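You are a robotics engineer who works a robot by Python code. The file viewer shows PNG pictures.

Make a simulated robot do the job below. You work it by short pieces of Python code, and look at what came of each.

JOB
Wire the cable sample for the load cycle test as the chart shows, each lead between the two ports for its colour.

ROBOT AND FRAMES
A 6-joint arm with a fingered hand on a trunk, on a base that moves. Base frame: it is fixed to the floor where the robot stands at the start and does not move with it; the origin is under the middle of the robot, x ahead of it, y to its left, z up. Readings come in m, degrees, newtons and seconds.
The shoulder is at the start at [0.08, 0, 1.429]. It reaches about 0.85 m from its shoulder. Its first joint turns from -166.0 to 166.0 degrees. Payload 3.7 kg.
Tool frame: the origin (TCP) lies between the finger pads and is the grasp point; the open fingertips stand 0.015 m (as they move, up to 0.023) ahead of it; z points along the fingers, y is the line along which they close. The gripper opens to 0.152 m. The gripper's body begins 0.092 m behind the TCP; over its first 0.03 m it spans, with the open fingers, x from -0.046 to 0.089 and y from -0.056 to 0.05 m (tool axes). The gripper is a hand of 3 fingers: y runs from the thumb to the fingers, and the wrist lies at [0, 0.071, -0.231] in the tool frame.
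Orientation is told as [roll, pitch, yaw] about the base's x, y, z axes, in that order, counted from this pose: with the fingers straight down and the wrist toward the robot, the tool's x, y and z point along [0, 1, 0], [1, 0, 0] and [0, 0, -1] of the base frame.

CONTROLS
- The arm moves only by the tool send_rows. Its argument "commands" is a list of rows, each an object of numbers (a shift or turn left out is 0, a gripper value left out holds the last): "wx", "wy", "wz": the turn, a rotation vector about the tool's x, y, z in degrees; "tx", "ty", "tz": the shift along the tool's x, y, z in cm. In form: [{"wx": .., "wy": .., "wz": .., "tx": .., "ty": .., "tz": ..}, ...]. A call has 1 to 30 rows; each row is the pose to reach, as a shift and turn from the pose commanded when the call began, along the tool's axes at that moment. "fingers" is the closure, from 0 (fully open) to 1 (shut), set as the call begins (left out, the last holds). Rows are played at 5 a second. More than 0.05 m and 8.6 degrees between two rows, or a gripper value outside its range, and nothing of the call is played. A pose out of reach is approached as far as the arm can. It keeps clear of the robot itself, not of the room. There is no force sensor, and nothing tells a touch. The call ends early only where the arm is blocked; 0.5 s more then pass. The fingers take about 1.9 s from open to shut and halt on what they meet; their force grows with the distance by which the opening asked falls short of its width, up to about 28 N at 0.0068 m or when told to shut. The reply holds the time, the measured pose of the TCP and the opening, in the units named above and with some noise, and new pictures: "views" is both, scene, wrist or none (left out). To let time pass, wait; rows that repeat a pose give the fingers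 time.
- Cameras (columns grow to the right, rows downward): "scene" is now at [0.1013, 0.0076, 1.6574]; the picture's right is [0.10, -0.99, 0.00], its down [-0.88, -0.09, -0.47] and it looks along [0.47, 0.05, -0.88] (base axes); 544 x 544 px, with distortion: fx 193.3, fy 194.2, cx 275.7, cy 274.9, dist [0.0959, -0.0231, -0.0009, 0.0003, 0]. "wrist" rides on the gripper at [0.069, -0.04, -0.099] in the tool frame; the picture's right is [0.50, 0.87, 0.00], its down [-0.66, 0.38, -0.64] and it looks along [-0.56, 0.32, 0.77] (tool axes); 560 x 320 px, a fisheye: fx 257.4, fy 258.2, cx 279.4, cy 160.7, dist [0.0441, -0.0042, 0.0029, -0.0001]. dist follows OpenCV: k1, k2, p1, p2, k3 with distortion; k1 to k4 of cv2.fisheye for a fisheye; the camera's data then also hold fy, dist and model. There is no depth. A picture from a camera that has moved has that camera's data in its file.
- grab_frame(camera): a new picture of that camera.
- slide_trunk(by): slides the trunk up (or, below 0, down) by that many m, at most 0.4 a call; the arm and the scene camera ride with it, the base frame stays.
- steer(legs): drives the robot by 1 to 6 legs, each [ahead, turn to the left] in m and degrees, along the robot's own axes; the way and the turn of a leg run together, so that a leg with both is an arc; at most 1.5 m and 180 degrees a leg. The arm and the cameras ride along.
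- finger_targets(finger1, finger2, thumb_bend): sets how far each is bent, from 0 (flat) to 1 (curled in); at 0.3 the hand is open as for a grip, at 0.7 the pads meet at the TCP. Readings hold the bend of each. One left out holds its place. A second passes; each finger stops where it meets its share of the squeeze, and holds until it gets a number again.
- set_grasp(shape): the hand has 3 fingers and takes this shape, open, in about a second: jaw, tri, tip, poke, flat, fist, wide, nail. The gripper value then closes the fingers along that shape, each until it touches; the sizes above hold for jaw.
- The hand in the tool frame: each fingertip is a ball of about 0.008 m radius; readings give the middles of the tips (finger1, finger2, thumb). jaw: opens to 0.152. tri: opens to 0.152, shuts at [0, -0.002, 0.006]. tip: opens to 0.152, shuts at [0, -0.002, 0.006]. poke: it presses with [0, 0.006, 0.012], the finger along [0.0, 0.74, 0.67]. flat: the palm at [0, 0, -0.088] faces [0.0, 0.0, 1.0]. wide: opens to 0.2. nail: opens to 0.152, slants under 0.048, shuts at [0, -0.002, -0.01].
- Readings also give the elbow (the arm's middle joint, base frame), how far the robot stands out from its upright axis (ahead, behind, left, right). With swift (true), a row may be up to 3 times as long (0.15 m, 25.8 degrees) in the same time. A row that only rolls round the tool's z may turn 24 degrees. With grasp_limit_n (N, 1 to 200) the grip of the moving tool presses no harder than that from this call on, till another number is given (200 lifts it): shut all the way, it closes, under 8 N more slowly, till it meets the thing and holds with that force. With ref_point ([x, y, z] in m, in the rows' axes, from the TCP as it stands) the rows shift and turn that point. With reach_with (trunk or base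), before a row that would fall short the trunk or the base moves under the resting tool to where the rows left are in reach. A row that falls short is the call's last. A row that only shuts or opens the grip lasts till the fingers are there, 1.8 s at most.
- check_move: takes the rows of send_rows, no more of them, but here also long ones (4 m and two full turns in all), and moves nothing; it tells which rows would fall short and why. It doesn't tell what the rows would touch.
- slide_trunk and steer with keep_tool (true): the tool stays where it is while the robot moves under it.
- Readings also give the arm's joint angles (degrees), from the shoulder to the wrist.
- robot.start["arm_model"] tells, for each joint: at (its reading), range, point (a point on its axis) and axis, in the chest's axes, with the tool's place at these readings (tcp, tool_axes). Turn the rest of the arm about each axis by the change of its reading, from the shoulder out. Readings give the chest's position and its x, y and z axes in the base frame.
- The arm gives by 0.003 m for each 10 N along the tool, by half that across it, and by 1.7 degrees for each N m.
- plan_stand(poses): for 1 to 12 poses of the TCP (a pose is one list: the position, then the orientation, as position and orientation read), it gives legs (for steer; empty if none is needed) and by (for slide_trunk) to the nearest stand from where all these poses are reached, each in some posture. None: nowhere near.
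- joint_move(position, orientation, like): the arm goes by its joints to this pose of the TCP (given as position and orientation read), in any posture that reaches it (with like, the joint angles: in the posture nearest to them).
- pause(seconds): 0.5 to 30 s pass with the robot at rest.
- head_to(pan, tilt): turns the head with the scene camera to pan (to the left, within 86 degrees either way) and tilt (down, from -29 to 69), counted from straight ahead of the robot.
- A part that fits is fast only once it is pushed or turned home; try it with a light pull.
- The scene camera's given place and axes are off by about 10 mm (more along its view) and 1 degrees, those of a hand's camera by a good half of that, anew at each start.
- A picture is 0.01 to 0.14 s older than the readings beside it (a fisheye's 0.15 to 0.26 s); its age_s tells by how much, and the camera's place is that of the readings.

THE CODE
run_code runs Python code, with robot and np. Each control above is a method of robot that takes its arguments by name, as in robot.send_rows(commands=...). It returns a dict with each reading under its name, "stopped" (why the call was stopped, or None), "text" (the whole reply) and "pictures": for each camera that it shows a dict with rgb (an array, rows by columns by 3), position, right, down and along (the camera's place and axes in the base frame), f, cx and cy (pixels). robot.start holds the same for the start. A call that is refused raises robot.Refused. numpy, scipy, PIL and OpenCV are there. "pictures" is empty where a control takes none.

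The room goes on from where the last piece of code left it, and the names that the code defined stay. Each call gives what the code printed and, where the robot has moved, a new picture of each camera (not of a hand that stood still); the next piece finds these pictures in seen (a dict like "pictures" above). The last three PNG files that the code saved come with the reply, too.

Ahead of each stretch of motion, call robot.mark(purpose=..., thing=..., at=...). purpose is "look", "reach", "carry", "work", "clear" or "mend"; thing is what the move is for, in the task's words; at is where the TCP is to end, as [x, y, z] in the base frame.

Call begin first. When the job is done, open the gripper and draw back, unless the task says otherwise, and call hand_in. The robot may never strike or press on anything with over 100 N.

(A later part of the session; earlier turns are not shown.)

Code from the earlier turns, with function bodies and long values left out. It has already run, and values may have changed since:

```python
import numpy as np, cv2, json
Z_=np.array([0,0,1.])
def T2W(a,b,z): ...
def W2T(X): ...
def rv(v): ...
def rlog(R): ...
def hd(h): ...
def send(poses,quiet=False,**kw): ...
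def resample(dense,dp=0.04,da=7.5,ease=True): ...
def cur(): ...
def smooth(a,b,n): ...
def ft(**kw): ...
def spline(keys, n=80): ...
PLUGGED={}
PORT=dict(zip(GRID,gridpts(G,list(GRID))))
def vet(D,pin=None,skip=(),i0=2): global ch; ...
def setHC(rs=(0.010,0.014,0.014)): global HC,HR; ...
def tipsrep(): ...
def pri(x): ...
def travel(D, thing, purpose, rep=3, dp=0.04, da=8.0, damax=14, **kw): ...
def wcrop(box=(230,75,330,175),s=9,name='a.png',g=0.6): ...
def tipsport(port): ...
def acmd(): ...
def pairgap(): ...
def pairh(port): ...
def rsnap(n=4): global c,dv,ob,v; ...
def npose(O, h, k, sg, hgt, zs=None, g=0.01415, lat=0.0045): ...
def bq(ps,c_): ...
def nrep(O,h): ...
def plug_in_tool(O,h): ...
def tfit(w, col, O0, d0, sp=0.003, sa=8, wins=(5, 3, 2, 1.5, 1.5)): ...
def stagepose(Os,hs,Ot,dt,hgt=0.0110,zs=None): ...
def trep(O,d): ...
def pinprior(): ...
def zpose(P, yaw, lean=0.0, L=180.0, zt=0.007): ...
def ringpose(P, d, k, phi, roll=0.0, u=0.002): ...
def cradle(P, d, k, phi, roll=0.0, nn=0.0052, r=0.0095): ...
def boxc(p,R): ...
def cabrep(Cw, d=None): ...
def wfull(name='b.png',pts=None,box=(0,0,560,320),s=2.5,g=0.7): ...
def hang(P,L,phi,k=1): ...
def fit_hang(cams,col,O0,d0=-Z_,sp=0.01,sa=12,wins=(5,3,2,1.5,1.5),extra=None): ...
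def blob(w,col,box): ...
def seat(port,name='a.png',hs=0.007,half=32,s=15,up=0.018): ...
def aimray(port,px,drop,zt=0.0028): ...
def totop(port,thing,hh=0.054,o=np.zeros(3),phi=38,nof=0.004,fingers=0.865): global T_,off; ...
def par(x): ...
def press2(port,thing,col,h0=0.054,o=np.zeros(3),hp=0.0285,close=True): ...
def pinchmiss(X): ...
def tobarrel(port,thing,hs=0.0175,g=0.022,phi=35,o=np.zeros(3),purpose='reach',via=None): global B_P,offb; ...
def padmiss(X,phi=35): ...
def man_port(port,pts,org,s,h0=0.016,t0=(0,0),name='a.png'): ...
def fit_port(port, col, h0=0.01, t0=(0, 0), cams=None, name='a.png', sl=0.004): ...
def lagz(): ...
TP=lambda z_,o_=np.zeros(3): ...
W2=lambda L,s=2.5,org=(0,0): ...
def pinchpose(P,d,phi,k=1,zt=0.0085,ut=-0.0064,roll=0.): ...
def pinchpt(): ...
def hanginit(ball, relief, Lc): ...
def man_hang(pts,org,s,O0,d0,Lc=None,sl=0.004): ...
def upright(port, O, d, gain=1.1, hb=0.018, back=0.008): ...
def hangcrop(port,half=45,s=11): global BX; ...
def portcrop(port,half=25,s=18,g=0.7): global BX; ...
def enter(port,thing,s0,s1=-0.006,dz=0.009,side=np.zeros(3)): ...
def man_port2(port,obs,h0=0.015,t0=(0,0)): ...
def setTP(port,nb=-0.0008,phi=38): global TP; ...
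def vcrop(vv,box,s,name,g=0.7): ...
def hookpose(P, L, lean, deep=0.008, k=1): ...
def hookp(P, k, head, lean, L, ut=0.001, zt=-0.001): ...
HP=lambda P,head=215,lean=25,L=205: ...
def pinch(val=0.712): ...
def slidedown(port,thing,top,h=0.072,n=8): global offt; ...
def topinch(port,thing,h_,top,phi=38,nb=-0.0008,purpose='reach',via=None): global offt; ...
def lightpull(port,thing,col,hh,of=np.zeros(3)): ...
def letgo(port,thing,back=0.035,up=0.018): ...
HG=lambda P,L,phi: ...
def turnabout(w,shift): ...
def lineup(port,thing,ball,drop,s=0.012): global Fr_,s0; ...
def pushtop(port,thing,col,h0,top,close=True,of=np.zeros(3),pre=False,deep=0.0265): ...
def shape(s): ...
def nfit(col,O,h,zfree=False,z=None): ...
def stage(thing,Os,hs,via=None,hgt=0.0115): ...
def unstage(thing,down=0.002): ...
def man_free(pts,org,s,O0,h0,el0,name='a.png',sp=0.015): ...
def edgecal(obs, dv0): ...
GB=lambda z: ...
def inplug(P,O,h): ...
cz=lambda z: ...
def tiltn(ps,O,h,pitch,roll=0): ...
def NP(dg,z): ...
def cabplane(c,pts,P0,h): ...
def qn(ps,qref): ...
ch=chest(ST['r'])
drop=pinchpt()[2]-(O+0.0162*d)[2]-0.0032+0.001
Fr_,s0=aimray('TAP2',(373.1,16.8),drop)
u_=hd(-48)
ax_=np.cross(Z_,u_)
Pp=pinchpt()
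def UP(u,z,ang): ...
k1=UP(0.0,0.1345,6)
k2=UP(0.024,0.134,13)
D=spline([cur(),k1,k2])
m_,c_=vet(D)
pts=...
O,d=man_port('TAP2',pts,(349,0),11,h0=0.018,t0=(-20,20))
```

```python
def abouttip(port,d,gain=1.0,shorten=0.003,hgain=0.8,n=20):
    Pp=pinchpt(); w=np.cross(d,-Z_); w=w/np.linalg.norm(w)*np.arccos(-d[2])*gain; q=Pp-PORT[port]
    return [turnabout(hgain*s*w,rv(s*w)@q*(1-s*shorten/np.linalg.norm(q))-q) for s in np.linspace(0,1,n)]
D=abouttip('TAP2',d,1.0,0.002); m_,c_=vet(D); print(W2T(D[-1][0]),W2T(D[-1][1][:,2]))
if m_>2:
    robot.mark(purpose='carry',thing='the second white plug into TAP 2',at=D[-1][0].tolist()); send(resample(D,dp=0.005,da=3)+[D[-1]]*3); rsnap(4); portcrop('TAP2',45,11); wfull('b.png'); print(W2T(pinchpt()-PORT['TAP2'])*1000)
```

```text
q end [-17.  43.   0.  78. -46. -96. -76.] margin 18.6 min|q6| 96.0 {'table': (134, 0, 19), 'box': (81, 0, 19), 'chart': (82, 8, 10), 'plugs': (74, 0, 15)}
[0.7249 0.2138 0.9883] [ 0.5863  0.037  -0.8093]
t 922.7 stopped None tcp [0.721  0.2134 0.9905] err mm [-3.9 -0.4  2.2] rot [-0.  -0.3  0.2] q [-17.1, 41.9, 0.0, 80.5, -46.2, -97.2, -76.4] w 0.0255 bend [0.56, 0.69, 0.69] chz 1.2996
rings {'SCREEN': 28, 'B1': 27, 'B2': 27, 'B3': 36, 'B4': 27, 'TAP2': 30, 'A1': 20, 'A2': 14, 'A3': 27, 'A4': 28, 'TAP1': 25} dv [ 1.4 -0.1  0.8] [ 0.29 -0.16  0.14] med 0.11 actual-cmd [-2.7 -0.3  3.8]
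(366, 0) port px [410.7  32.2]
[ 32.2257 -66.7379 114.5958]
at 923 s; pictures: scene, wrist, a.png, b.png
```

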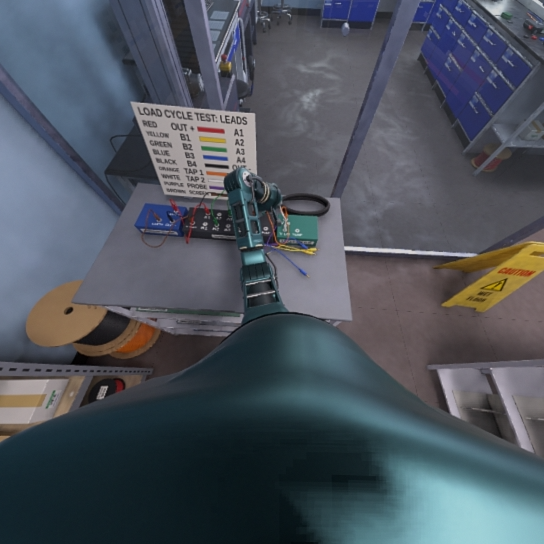

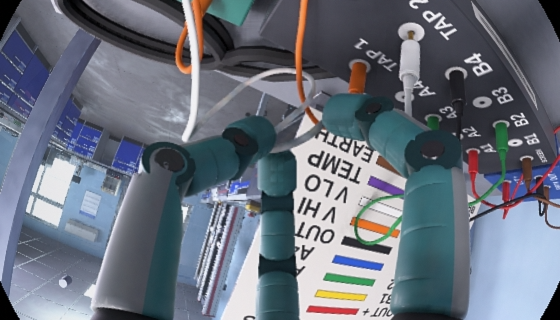

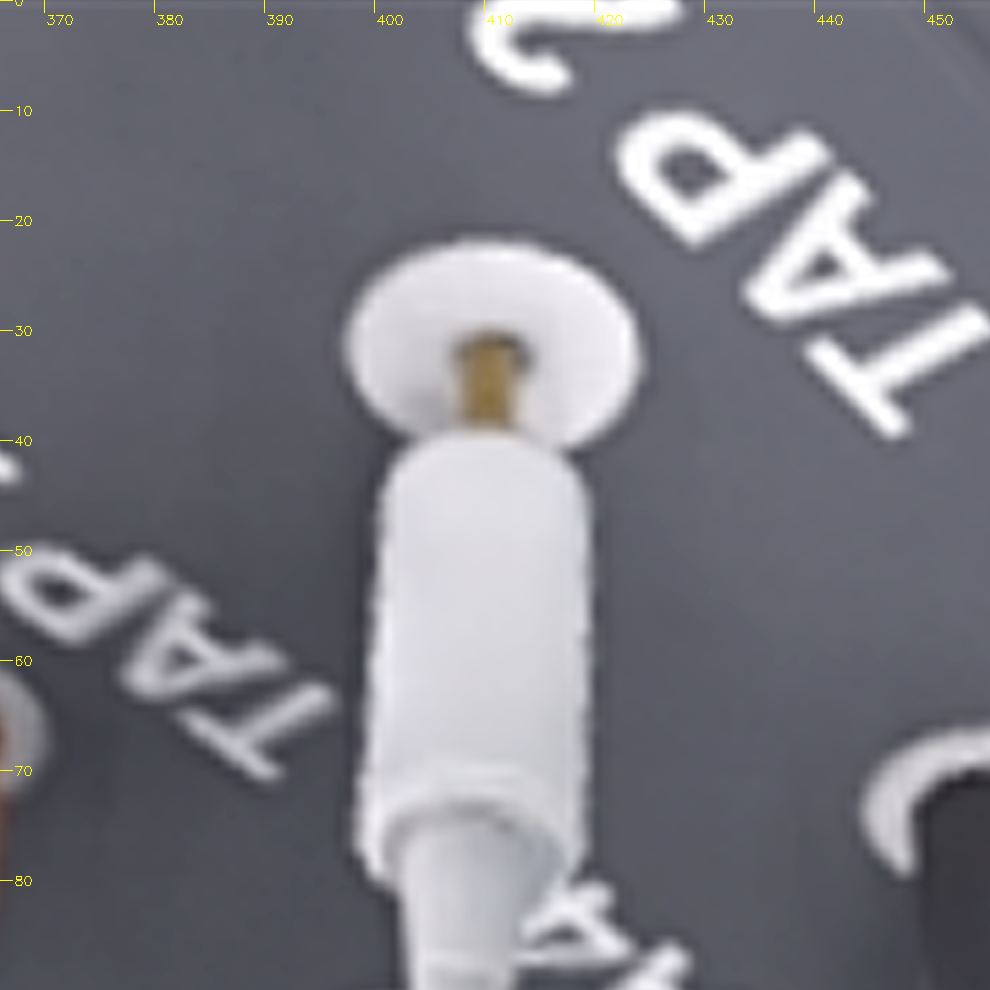

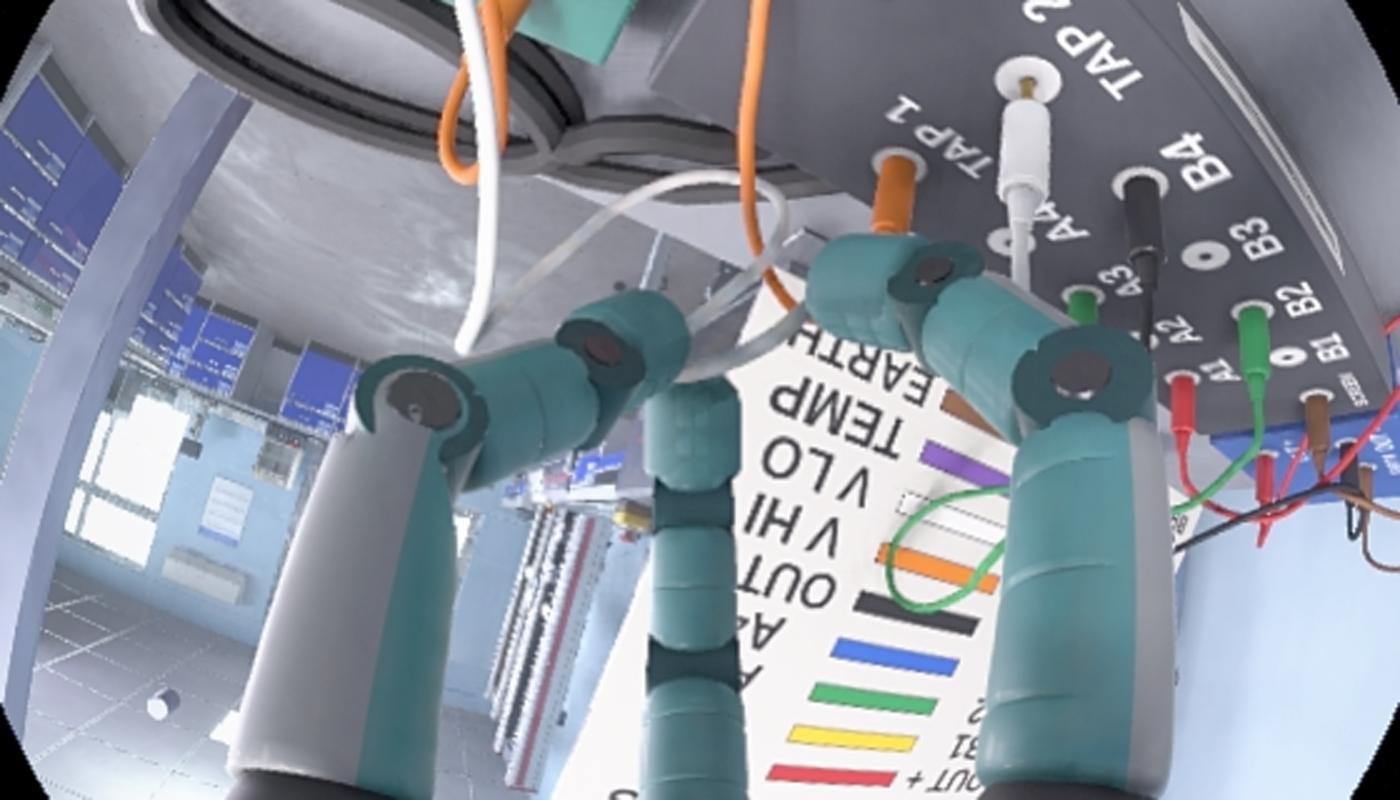

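```python
pts={'side':[(381,510),(368,660),(357,820),(590,520),(590,670),(587,830)],'front':[(395,468),(440,433),(490,428),(545,440),(578,472)],'pin':[(458,370),(460,420),(518,370),(516,420)],'back':[(375,878),(572,890)]}
O,d=man_port('TAP2',pts,(366,0),11,h0=0.015); print(np.degrees(np.arccos(-d[2])),W2T(O-0.0383*d-PORT['TAP2'])*1000,np.linalg.norm(O-0.0383*d-pinchpt()))
```

```text
manfit [14.6  1.6 -1.  -0.7 -0.4] sd [1.1 1.7 1.9 0.4 0.2] rms 0.63
1.8916201973827813 [ 1.0951 -1.6048 52.9153] 0.09495222445128719
at 923 s; pictures: a.png
```

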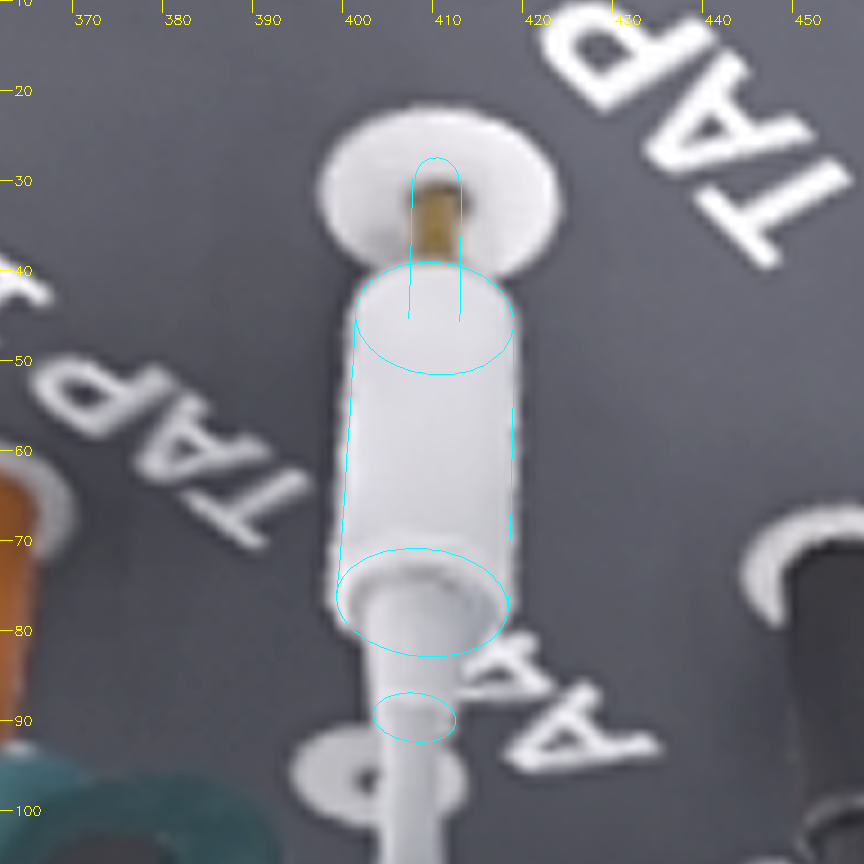

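```python
LL=165; offt=T2W(-0.003,0.,0.0035); setTP('TAP2',-0.0008,38); p0,R0_=cur(); ap=TP(0.066,0.040*hd(LL)); w=rlog(ap[1]@R0_.T)
k1=(p0+T2W(-0.02,0,0.010),R0_); k2=(p0+T2W(-0.062,0.025,0.004),rv(0.45*w)@R0_); D=spline([cur(),k1,k2,ap]); setHC((0.034,0.018,0.018)); m_,c_=vet(D)
if m_>2:
    robot.mark(purpose='reach',thing='top of the second white plug in TAP 2',at=ap[0].tolist()); ft(finger2=0.66,thumb_bend=0.66); rsnap(2); wfull('a.png')
```

```text
q end [-34.  33.   0.  79. -66. -95. -76.] margin 13.5 min|q6| 95.0 {'table': (81, 0, 79), 'box': (33, 0, 79), 'chart': (79, 8, 2), 'plugs': (38, 6, 79)}
t 923.6 stopped None tcp [0.7209 0.2133 0.9905] err mm [-4.  -0.4  2.2] rot [-0.  -0.2  0.1] q [-17.1, 41.9, 0.0, 80.5, -46.2, -97.2, -76.4] w 0.0298 bend [0.56, 0.66, 0.66] chz 1.2996
tips r,z [(0.0345, 0.0062), (0.0159, 0.0064), (0.0161, 0.0059)]
rings {'SCREEN': 27, 'B1': 27, 'B2': 27, 'B3': 36, 'B4': 28, 'TAP2': 30, 'A1': 20, 'A2': 14, 'A3': 26, 'A4': 27, 'TAP1': 25} dv [ 1.4 -0.1  0.8] [ 0.24 -0.18  0.12] med 0.11 actual-cmd [-2.7 -0.4  3.8]
at 924 s; pictures: scene, wrist, a.png
```

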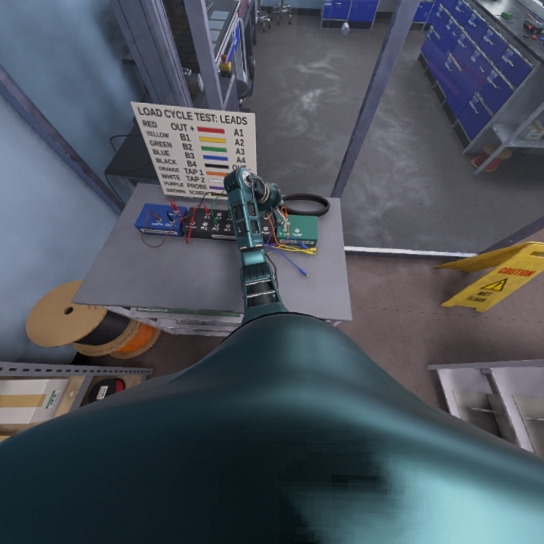

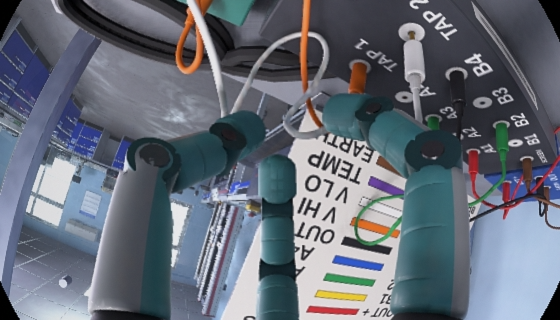

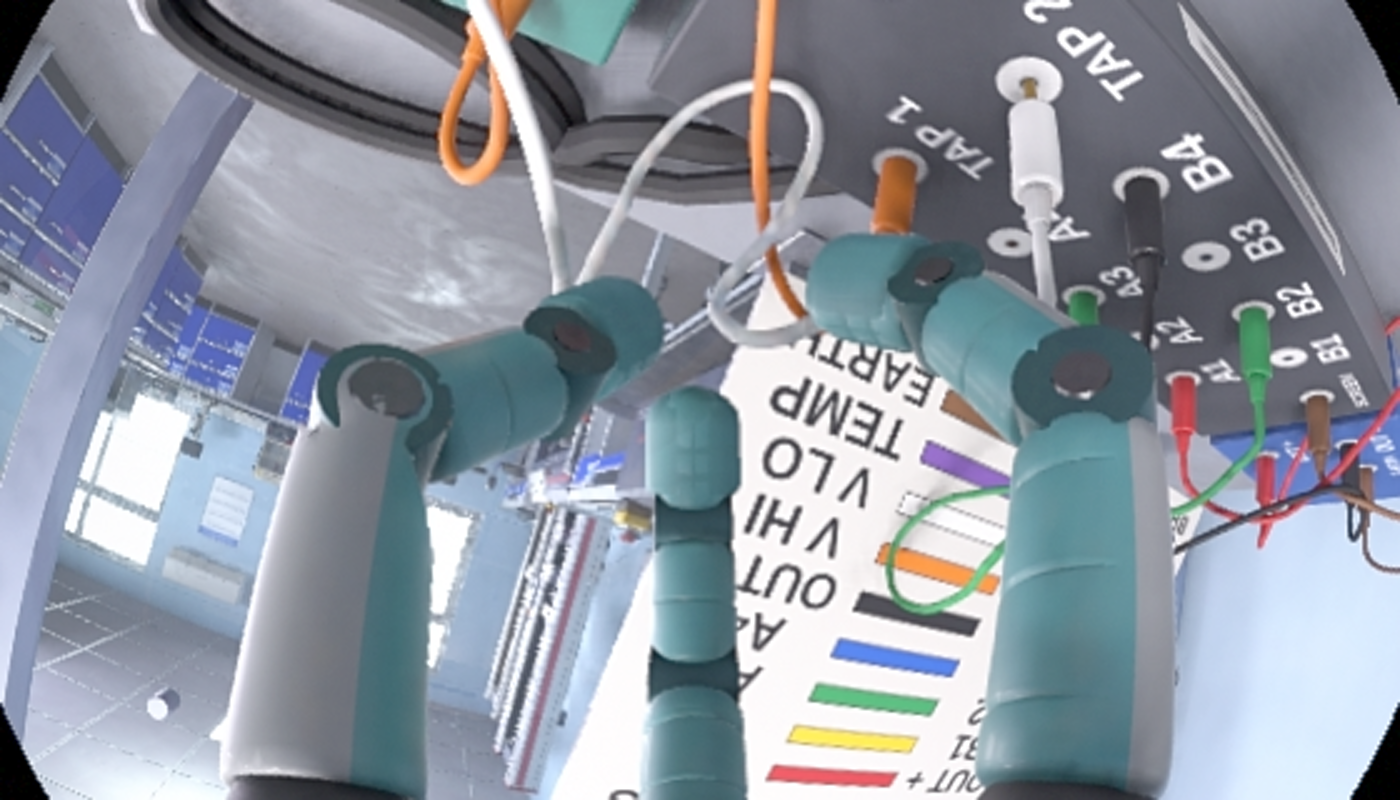

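```python
travel(D,'top of the second white plug in TAP 2','reach',rep=3,dp=0.014,da=5,fingers=0.865); rsnap(4); wfull('b.png'); portcrop('TAP2',45,11)
```

```text
t 927.0 stopped None tcp [0.647  0.2927 0.9395] err mm [-4.8  1.5 -0.1] rot [ 0.1 -0.1  0.3] q [-34.3, 32.2, 0.0, 81.0, -66.3, -95.8, -77.0] w 0.0206 bend [0.64, 0.65, 0.64] chz 1.2996
rings {'B2': 9, 'B3': 23, 'TAP2': 33, 'PROBE': 36, 'A1': 11, 'A2': 36, 'A3': 27, 'A4': 36, 'TAP1': 14, 'VHI': 9} dv [0.8 0.8 1.9] [ 0.02 -0.01  0.23] med 0.12 actual-cmd [-3.2  0.9  2.9]
(228, 45) port px [278.5  83.4]
at 927 s; pictures: scene, wrist, b.png, a.png
```

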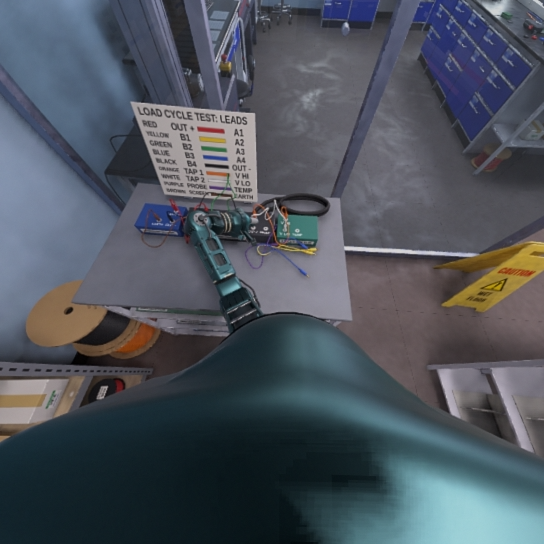

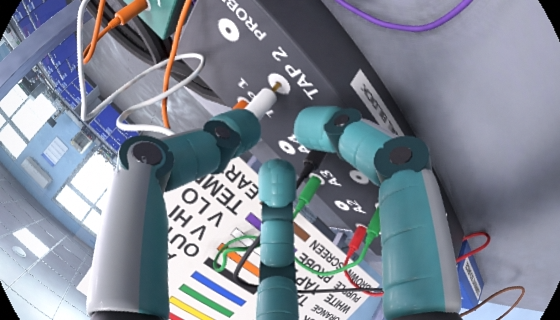

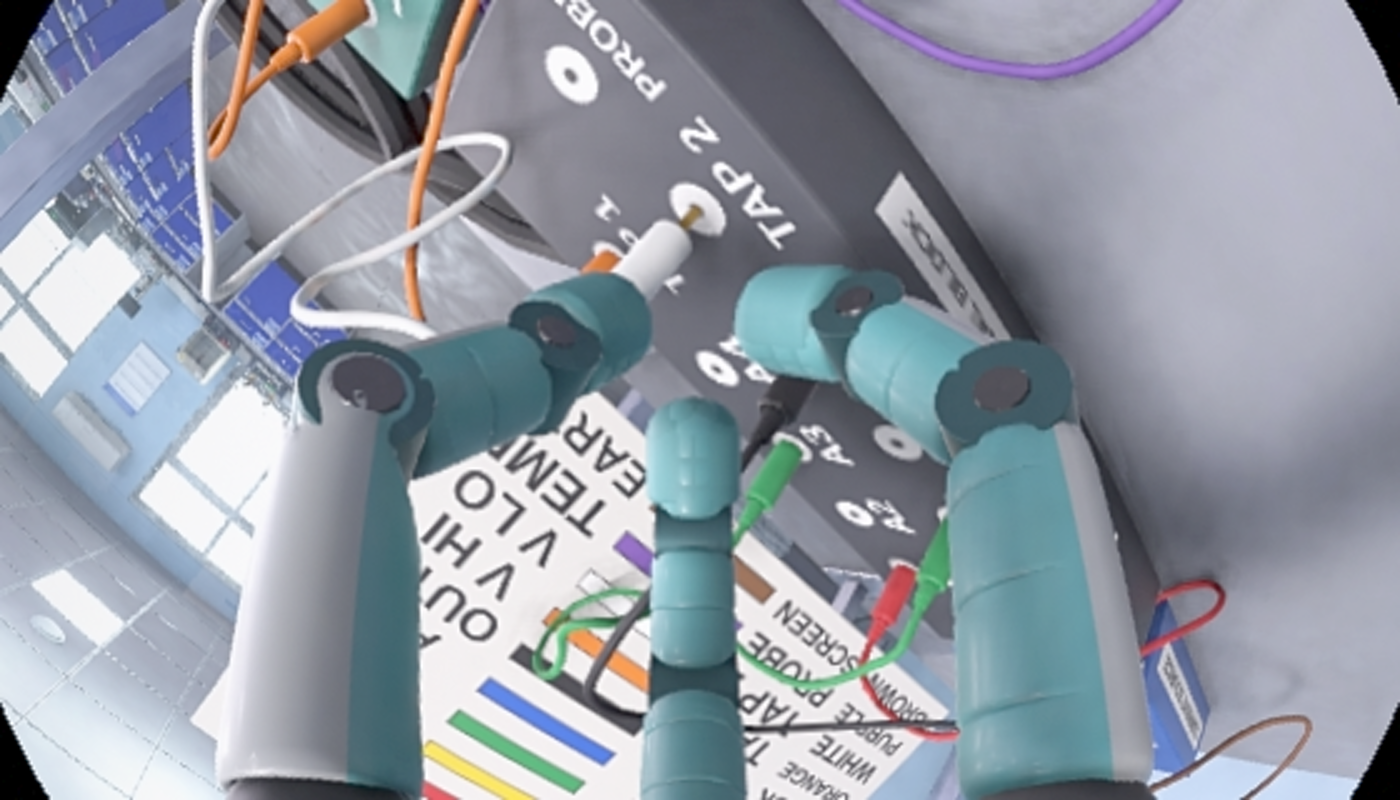

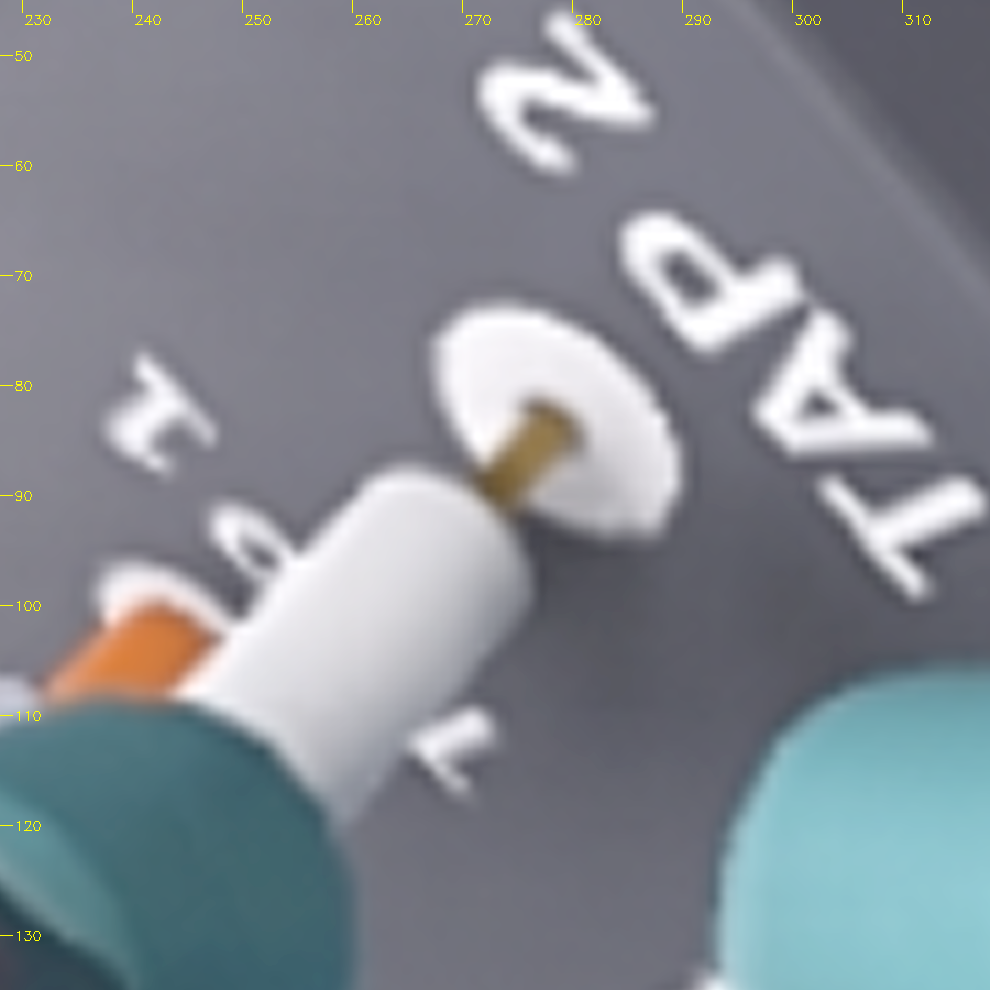

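```python
pts={'side':[(350,500),(300,555),(240,625),(185,685),(525,620),(465,690),(355,810)],'front':[(385,470),(430,467),(480,493),(520,545),(532,590)],'pin':[(478,478),(525,420),(517,505),(567,450)]}
O,d=man_port('TAP2',pts,(228,45),11,h0=0.0146,t0=(-2.8,0.5),name='b.png'); top=O-0.0383*d-PORT['TAP2']; print(W2T(top)*1000)
top=T2W(0.5*(W2T(top)[0]-0.0026),0.5*(W2T(top)[1]+0.0004),0.); h_=0.0553
offt=acmd(); offt[2]=0.0035; setTP('TAP2',-0.0008,38); tg=TP(h_,top); D=spline([cur(),TP(h_+0.001,top+0.018*hd(LL)),tg]); setHC((0.018,0.018,0.018)); m_,c_=vet(D+[TP(0.034)])
if m_>2 and np.linalg.norm(top)<0.008:
    robot.mark(purpose='reach',thing='top of the second white plug in TAP 2',at=tg[0].tolist()); send(resample(D,dp=0.008,da=5)+[tg]*2); rsnap(4); print(W2T(acmd()-offt)*1000); pinchmiss(PORT['TAP2']+h_*Z_+top); wcrop((240,70,340,170),10,'a.png',0.9)
```

```text
manfit [ 18.  -14.4  -2.9  -0.1   0.2] sd [1.3 2.7 0.5 0.4 0.2] rms 0.48
[-14.2028  -2.6256  54.4887]
q end [-30.  37.   0.  64. -65. -88. -68.] margin 19.7 min|q6| 88.0 {'table': (59, 0, 80), 'box': (6, 0, 80), 'chart': (105, 8, 80), 'plugs': (18, 8, 80)}
at 927 s; pictures: b.png
```

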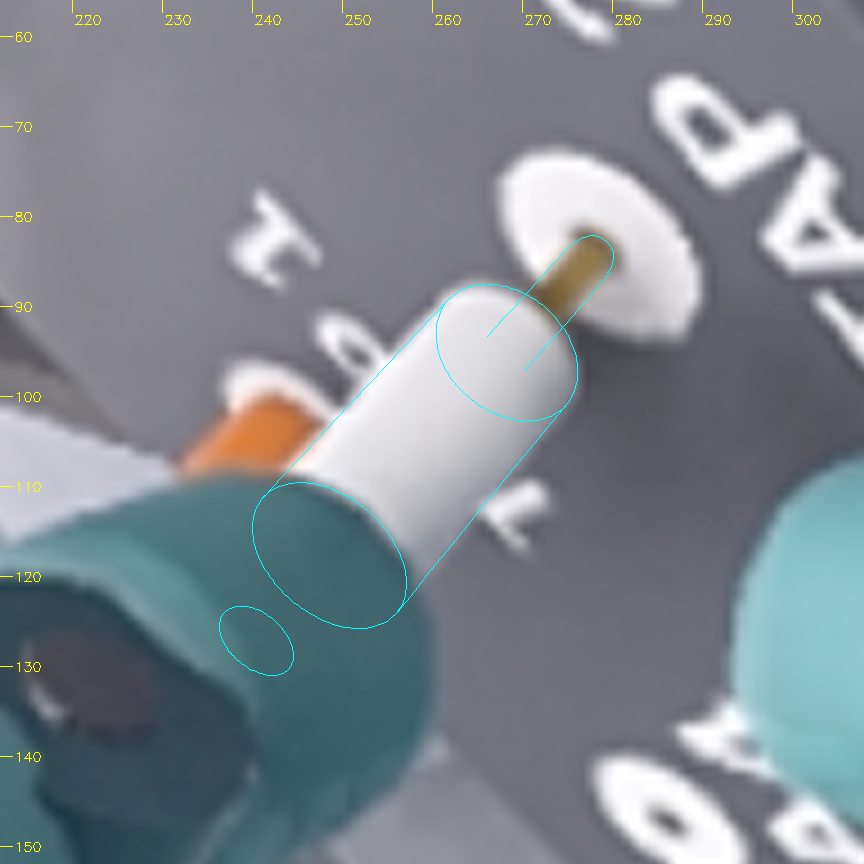

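```python
top=T2W(-0.003,0.0003,0.); tg=TP(h_,top+0.006*hd(LL)); D=spline([cur(),TP(h_+0.001,top+0.02*hd(LL)),tg])
robot.mark(purpose='reach',thing='top of the second white plug in TAP 2',at=tg[0].tolist()); send(resample(D,dp=0.008,da=5)+[tg]*2); rsnap(4); print(W2T(acmd()-offt)*1000); pinchmiss(PORT['TAP2']+h_*Z_+top); wcrop((240,70,340,170),10,'a.png',0.9)
```

```text
t 928.7 stopped None tcp [0.678  0.2826 0.9311] err mm [-3.8  0.8  2.2] rot [ 0.3 -0.1  0.3] q [-31.5, 35.6, 0.0, 72.7, -65.0, -91.3, -73.6] w 0.0206 bend [0.64, 0.65, 0.64] chz 1.2996
rings {'B3': 3, 'TAP2': 33, 'PROBE': 36, 'A1': 10, 'A2': 36, 'A3': 21, 'A4': 35, 'TAP1': 17} dv [1.1 0.2 1. ] [ 0.34 -0.12  0.21] med 0.12 actual-cmd [-2.5  1.5  4.6]
[0.6131 0.5932 1.1339]
point from the pads (side,n,down) mm [ 0.9 -6.4  1.1] px of pads [266.9 152.1] px of point [259.5 148.6]
at 929 s; pictures: scene, wrist, a.png
```

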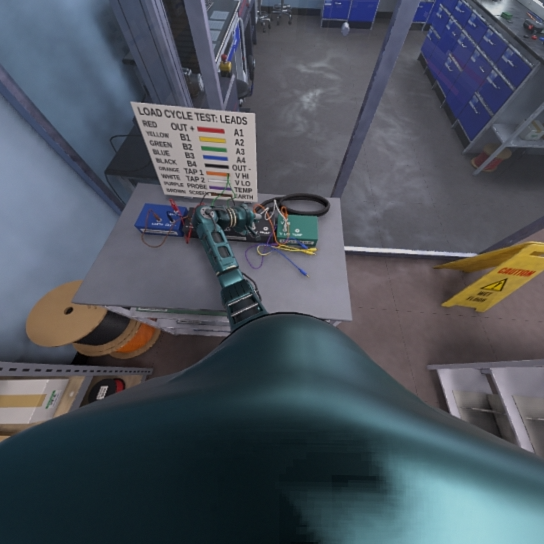

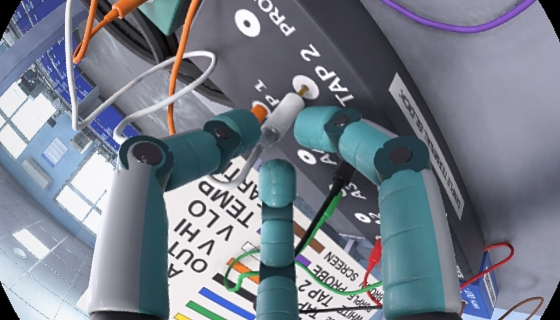

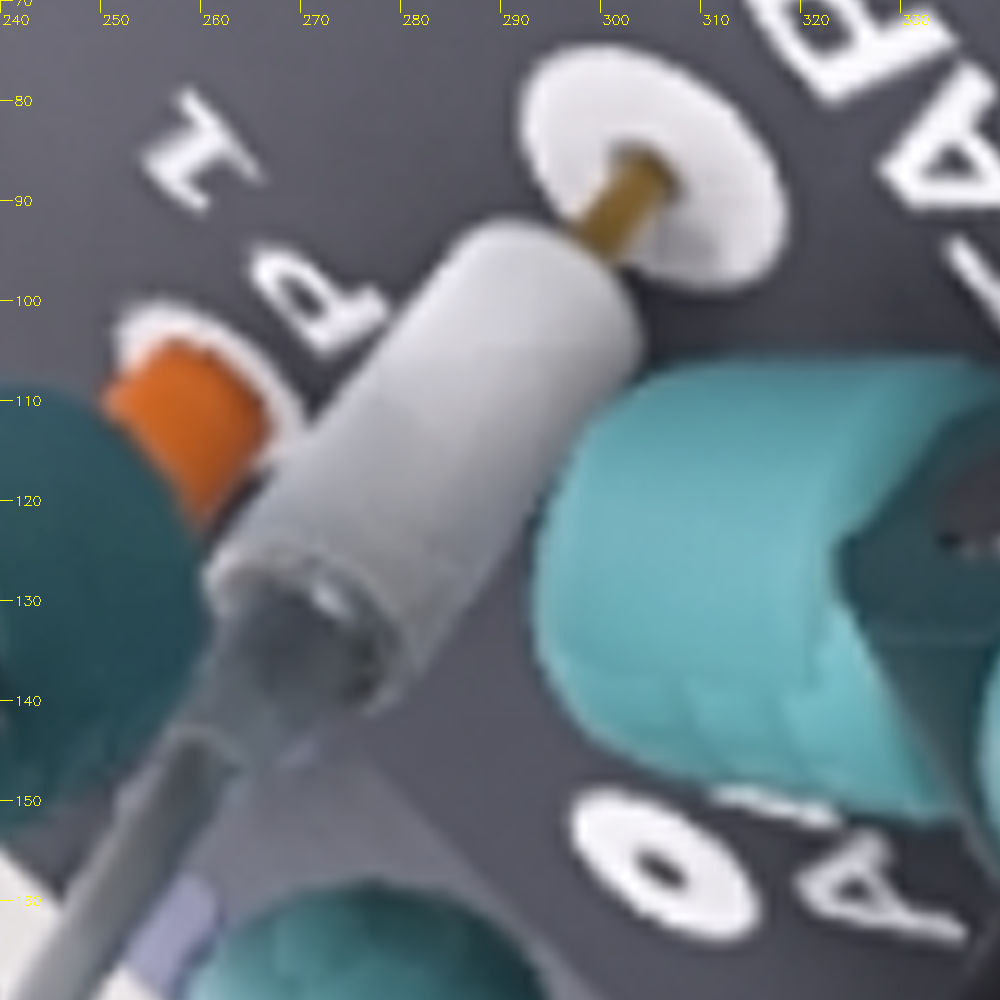

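```python
pts={'side':[(450,250),(390,325),(310,435),(215,560),(635,365),(530,520),(470,605),(410,680)],'front':[(500,220),(550,228),(605,270),(640,325)],'pin':[(575,222),(622,160),(618,258),(665,195)],'back':[(204,585),(370,715)],'rel':[(175,740),(245,785)]}
O,d=man_port('TAP2',pts,(240,70),10,h0=0.0146,t0=(-2.8,0.5),name='b.png'); top=O-0.0383*d-PORT['TAP2']; print(W2T(top)*1000); h_=top[2]+0.0018; top[2]=0
if np.linalg.norm(top)<0.008 and 0.053<h_<0.058:
    offt=acmd(); offt[2]=0.004; setTP('TAP2',-0.0008,38); tg=TP(h_,top); send(smooth(cur(),tg,3)+[tg]*2); rsnap(4); print(W2T(acmd()-offt)*1000); pinchmiss(PORT['TAP2']+h_*Z_+top); wcrop((240,70,340,170),10,'a.png',0.9)
```

```text
manfit [15.7 -4.  -0.  -1.1  0.1] sd [0.8 1.6 0.6 0.3 0.1] rms 0.67
[-4.8136 -0.4556 53.9049]
t 929.8 stopped None tcp [0.6803 0.2802 0.9304] err mm [-4.9  1.3  1.6] rot [ 0.3 -0.1  0.3] q [-31.0, 35.8, 0.0, 72.3, -64.9, -90.8, -73.5] w 0.0206 bend [0.64, 0.65, 0.64] chz 1.2996
rings {'TAP2': 30, 'PROBE': 36, 'A1': 8, 'A2': 36, 'A3': 20, 'A4': 36, 'TAP1': 23, 'VHI': 4} dv [ 0.   0.4 -0.3] [ 0.21 -0.11  0.24] med 0.12 actual-cmd [-3.2  1.1  3.4]
[-0.6187 -0.4762 -0.5515]
point from the pads (side,n,down) mm [-0.5 -1.3 -0.5] px of pads [266.9 152.1] px of point [265.3 153.3]
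at 930 s; pictures: scene, wrist, b.png, a.png
```

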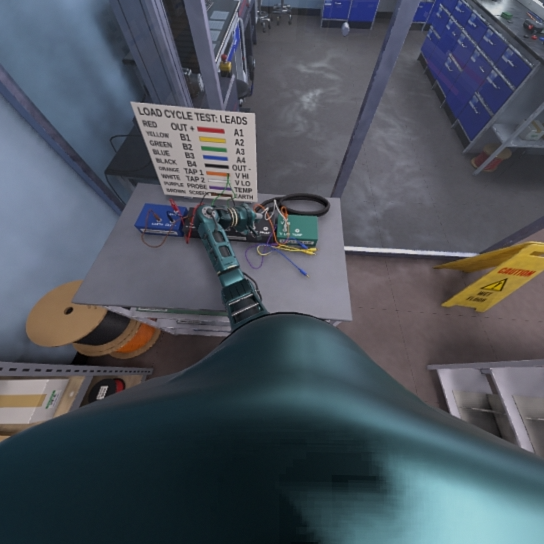

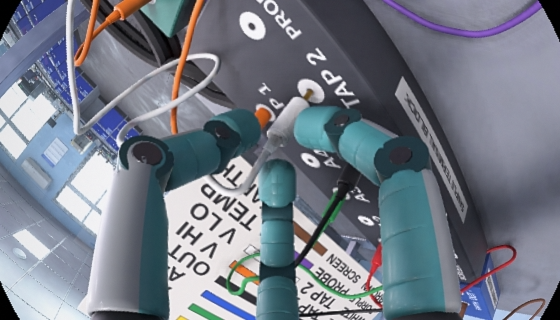

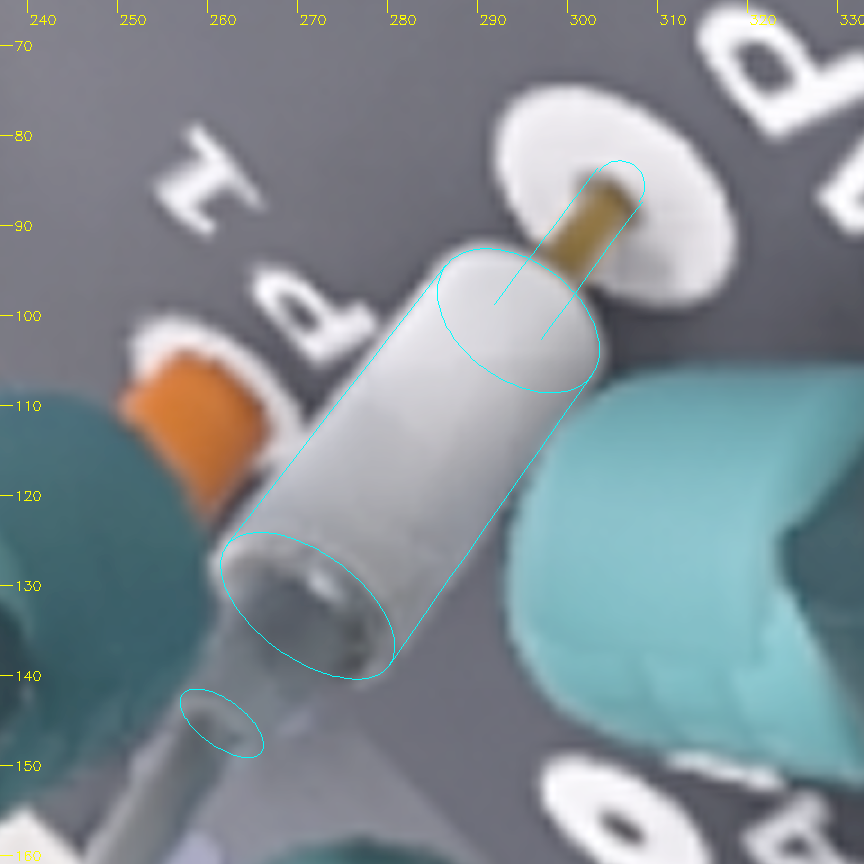

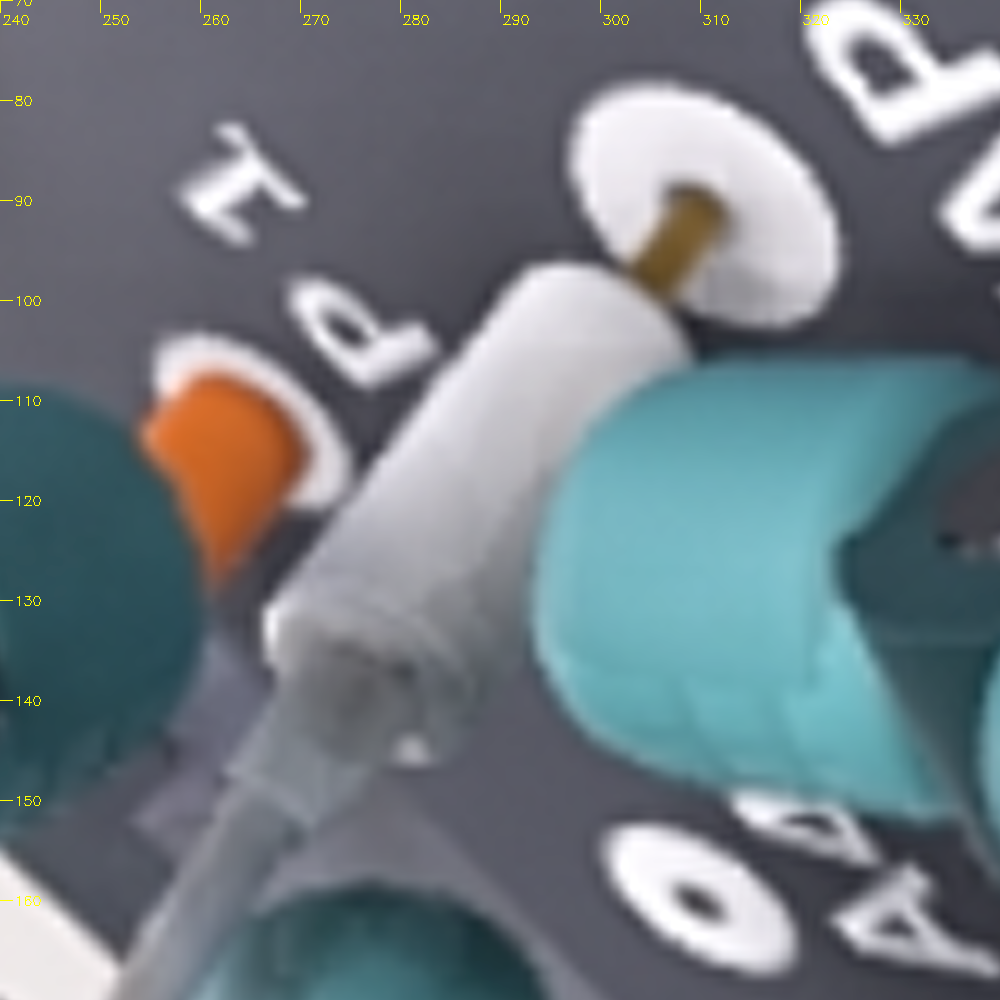

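```python
print(pushtop('TAP2','the second white plug in TAP 2','white',h_,top,deep=0.0275)); print(PLUGGED)
```

```text
t 931.1 stopped None tcp [0.6803 0.2805 0.9303] err mm [-4.9  1.7  1.5] rot [ 0.3 -0.1  0.3] q [-31.0, 35.8, 0.0, 72.3, -64.9, -90.8, -73.5] w 0.0102 bend [0.64, 0.69, 0.69] chz 1.2996
tips r,z [(0.0194, 0.0063), (0.0102, 0.0073), (0.0093, 0.0057)]
tips [[17.1, 9.1, 6.3], [-9.0, 4.8, 7.3], [0.6, -9.3, 5.7]] gap 17.1
t 933.3 stopped None tcp [0.6867 0.2812 0.9188] err mm [-2.6  1.7  9.7] rot [ 0.4 -0.8  0.2] q [-30.9, 36.2, 0.0, 68.2, -65.2, -88.8, -69.6] w 0.0107 bend [0.64, 0.69, 0.68] chz 1.3002
tips [[17.1, 9.1, 6.3], [-9.0, 4.8, 7.3], [-0.4, -10.2, 5.1]] gap 17.4
lag 8.2
t 934.7 stopped None tcp [0.6821 0.2807 0.9122] err mm [-6.   0.8 11.6] rot [ 0.2 -1.   0.1] q [-31.1, 35.6, 0.0, 67.7, -65.4, -88.5, -68.5] w 0.0098 bend [0.64, 0.69, 0.7] chz 1.3
tips [[17.1, 9.1, 6.3], [-9.0, 4.8, 7.3], [0.4, -8.7, 8.1]] gap 16.5
lag 10.1
rings {'B3': 11, 'B4': 12, 'TAP2': 17, 'PROBE': 36, 'A1': 10, 'A2': 36, 'A3': 6, 'A4': 23, 'VHI': 11} dv [ 0.  -0.5  2.2] [ 0.18 -0.13  0.03] med 0.13 actual-cmd [-5.2  1.4 13.3]
tip centres rel port [[-27.1, 5.8, 23.8], [-5.6, 9.7, 38.7], [-10.3, -6.0, 37.1]] pair mid [-8.   1.8 37.9]
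t 935.8 stopped None tcp [0.6846 0.2803 0.9172] err mm [-5.4  1.   3.4] rot [0.1 0.  0.2] q [-30.8, 36.1, 0.0, 68.4, -64.8, -89.2, -70.5] w 0.009 bend [0.64, 0.7, 0.7] chz 1.2988
tips [[17.1, 9.1, 6.3], [-7.1, 4.1, 5.8], [0.2, -6.6, 6.8]] gap 13.0
rings {'B3': 7, 'B4': 7, 'TAP2': 18, 'PROBE': 36, 'A1': 9, 'A2': 36, 'A3': 15, 'A4': 25, 'TAP1': 12, 'VHI': 9} dv [ 0.6  0.3 -0.8] [ 0.2  -0.1   0.24] med 0.12 actual-cmd [-4.2  2.1  2.9]
tip centres rel port [[-24.5, 6.0, 26.9], [-5.0, 8.8, 41.7], [-8.4, -3.6, 40.3]] pair mid [-6.7  2.6 41. ]
rose by 2.3
True
{'OUT+': 'red', 'A1': 'red', 'SCREEN': 'brown', 'OUT-': 'black', 'EARTH': 'brown', 'A3': 'green', 'B2': 'green', 'B4': 'black', 'VLO': 'white', 'TAP1': 'orange', 'VHI': 'orange', 'TAP2': 'white'}
at 936 s; pictures: scene, wrist, b.png, a.png
```

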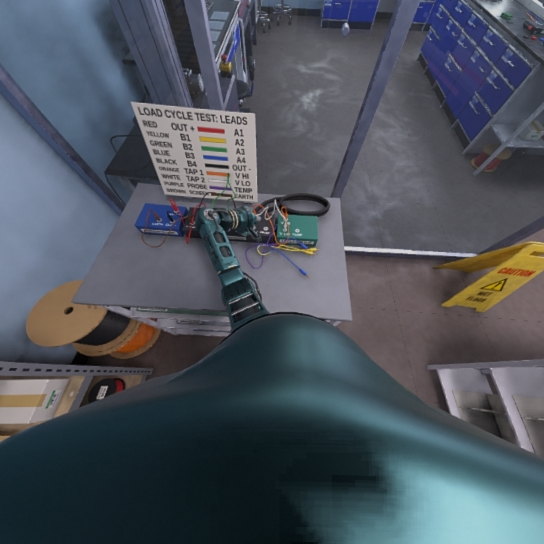

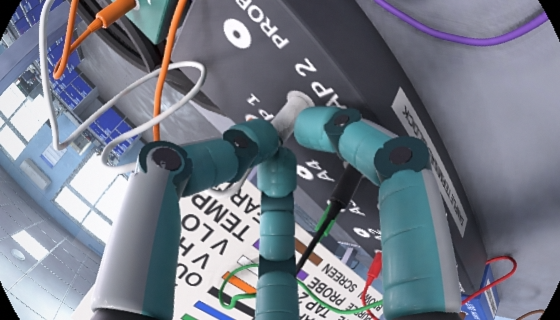

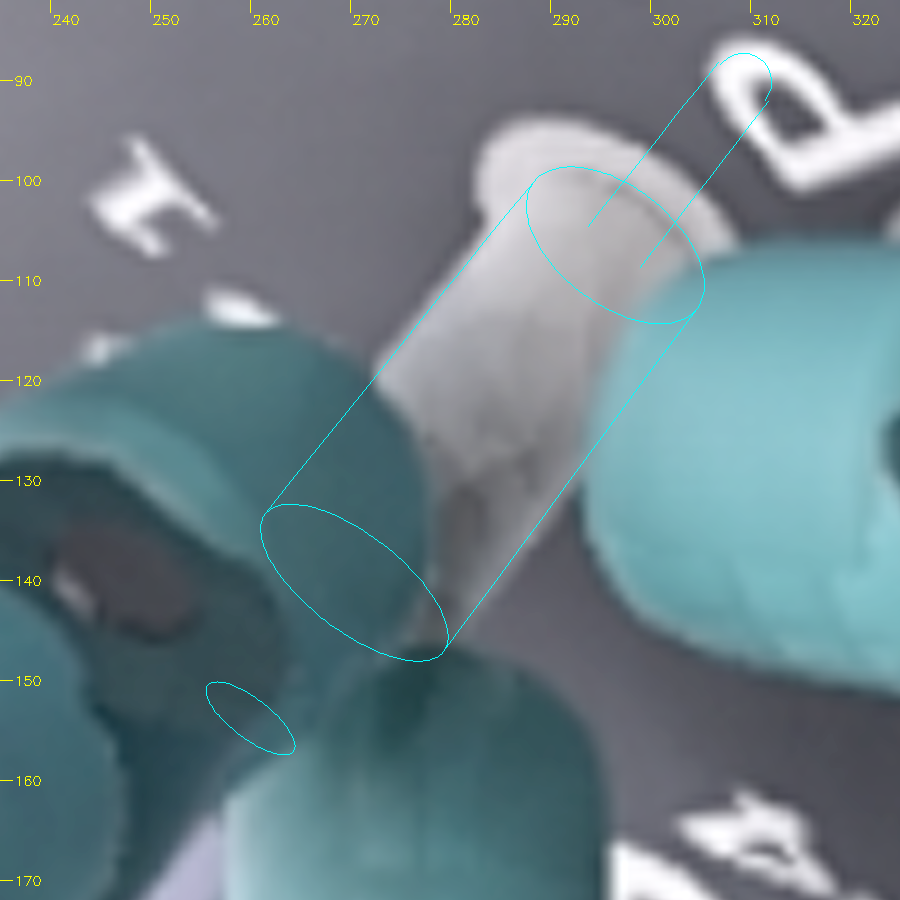

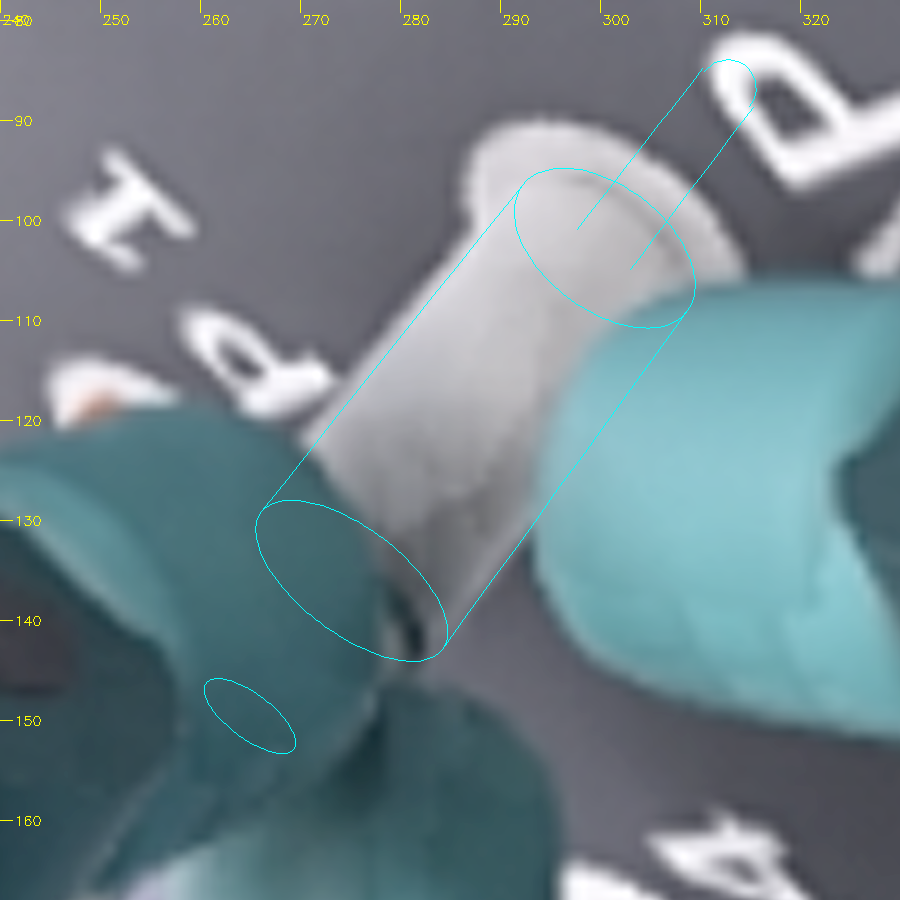

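```python
del PLUGGED['TAP2']
offt=acmd(); offt[2]=0.0035; setTP('TAP2',0.0005,38); tg=TP(0.0372)
robot.mark(purpose='work',thing='light pull on the second white plug in TAP 2',at=tg[0].tolist()); ft(finger2=0.665,thumb_bend=0.665); send(smooth(cur(),tg,2)+[tg]*2,quiet=True); ft(finger2=0.705,thumb_bend=0.705); tipsrep(); rsnap(3); tipsport('TAP2'); hh=pairh('TAP2')
if pairgap()>0.0165:
    send([TP(0.040),TP(0.0425)]+[TP(0.043)]*2); tipsrep(); rsnap(3); tipsport('TAP2'); print('rose',pairh('TAP2')-hh)
    if pairh('TAP2')-hh<0.0035 and pairgap()>0.0165: PLUGGED['TAP2']='white'
seat('TAP2',hs=0.0,half=45,s=10); print(PLUGGED)
```

```text
t 936.8 stopped None tcp [0.6868 0.2795 0.9167] err mm [-3.3  0.2  2.9] rot [ 0.3 -0.2  0.4] q [-30.8, 36.2, 0.0, 68.3, -64.8, -89.1, -70.4] w 0.0159 bend [0.64, 0.66, 0.66] chz 1.2998
tips r,z [(0.0194, 0.0063), (0.0158, 0.0058), (0.0169, 0.0058)]
t 938.8 stopped None tcp [0.6899 0.2777 0.9154] err mm [-3.  -0.8  4.6] rot [ 0.3 -0.3  0.2] q [-30.4, 36.5, 0.0, 67.2, -64.8, -88.4, -69.7] w 0.0098 bend [0.64, 0.69, 0.7] chz 1.2998
tips r,z [(0.0194, 0.0063), (0.0108, 0.0071), (0.0091, 0.0071)]
tips [[17.1, 9.1, 6.3], [-9.3, 5.4, 7.1], [0.1, -9.1, 7.1]] gap 17.3
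rings {'B4': 5, 'TAP2': 18, 'PROBE': 36, 'A1': 8, 'A2': 36, 'A3': 10, 'A4': 32, 'VHI': 7} dv [0.9 0.6 1.5] [ 0.22 -0.09  0.09] med 0.14 actual-cmd [-3.1  0.8  5.4]
tip centres rel port [[-20.5, 3.9, 26.3], [1.3, 8.4, 41.0], [-3.7, -8.1, 40.4]] pair mid [-1.2  0.2 40.7]
t 939.7 stopped None tcp [0.6893 0.2778 0.9154] err mm [-3.7 -0.6 -1.2] rot [0.2 0.2 0.3] q [-30.4, 36.7, 0.0, 67.5, -64.6, -88.7, -70.5] w 0.0101 bend [0.64, 0.69, 0.7] chz 1.3002
tips [[17.1, 9.1, 6.3], [-9.3, 5.4, 7.1], [0.1, -9.1, 7.1]] gap 17.3
rings {'B4': 4, 'TAP2': 18, 'PROBE': 36, 'A1': 9, 'A2': 36, 'A3': 11, 'A4': 31, 'VHI': 5} dv [-0.   1.1 -0.5] [ 0.2  -0.07  0.16] med 0.12 actual-cmd [-2.9  0.8  0.4]
tip centres rel port [[-20.4, 3.8, 27.1], [1.5, 8.3, 41.7], [-3.5, -8.2, 41.1]] pair mid [-1.   0.1 41.4]
rose 0.0006791138013158005
{'OUT+': 'red', 'A1': 'red', 'SCREEN': 'brown', 'OUT-': 'black', 'EARTH': 'brown', 'A3': 'green', 'B2': 'green', 'B4': 'black', 'VLO': 'white', 'TAP1': 'orange', 'VHI': 'orange', 'TAP2': 'white'}
at 940 s; pictures: scene, wrist, a.png
```

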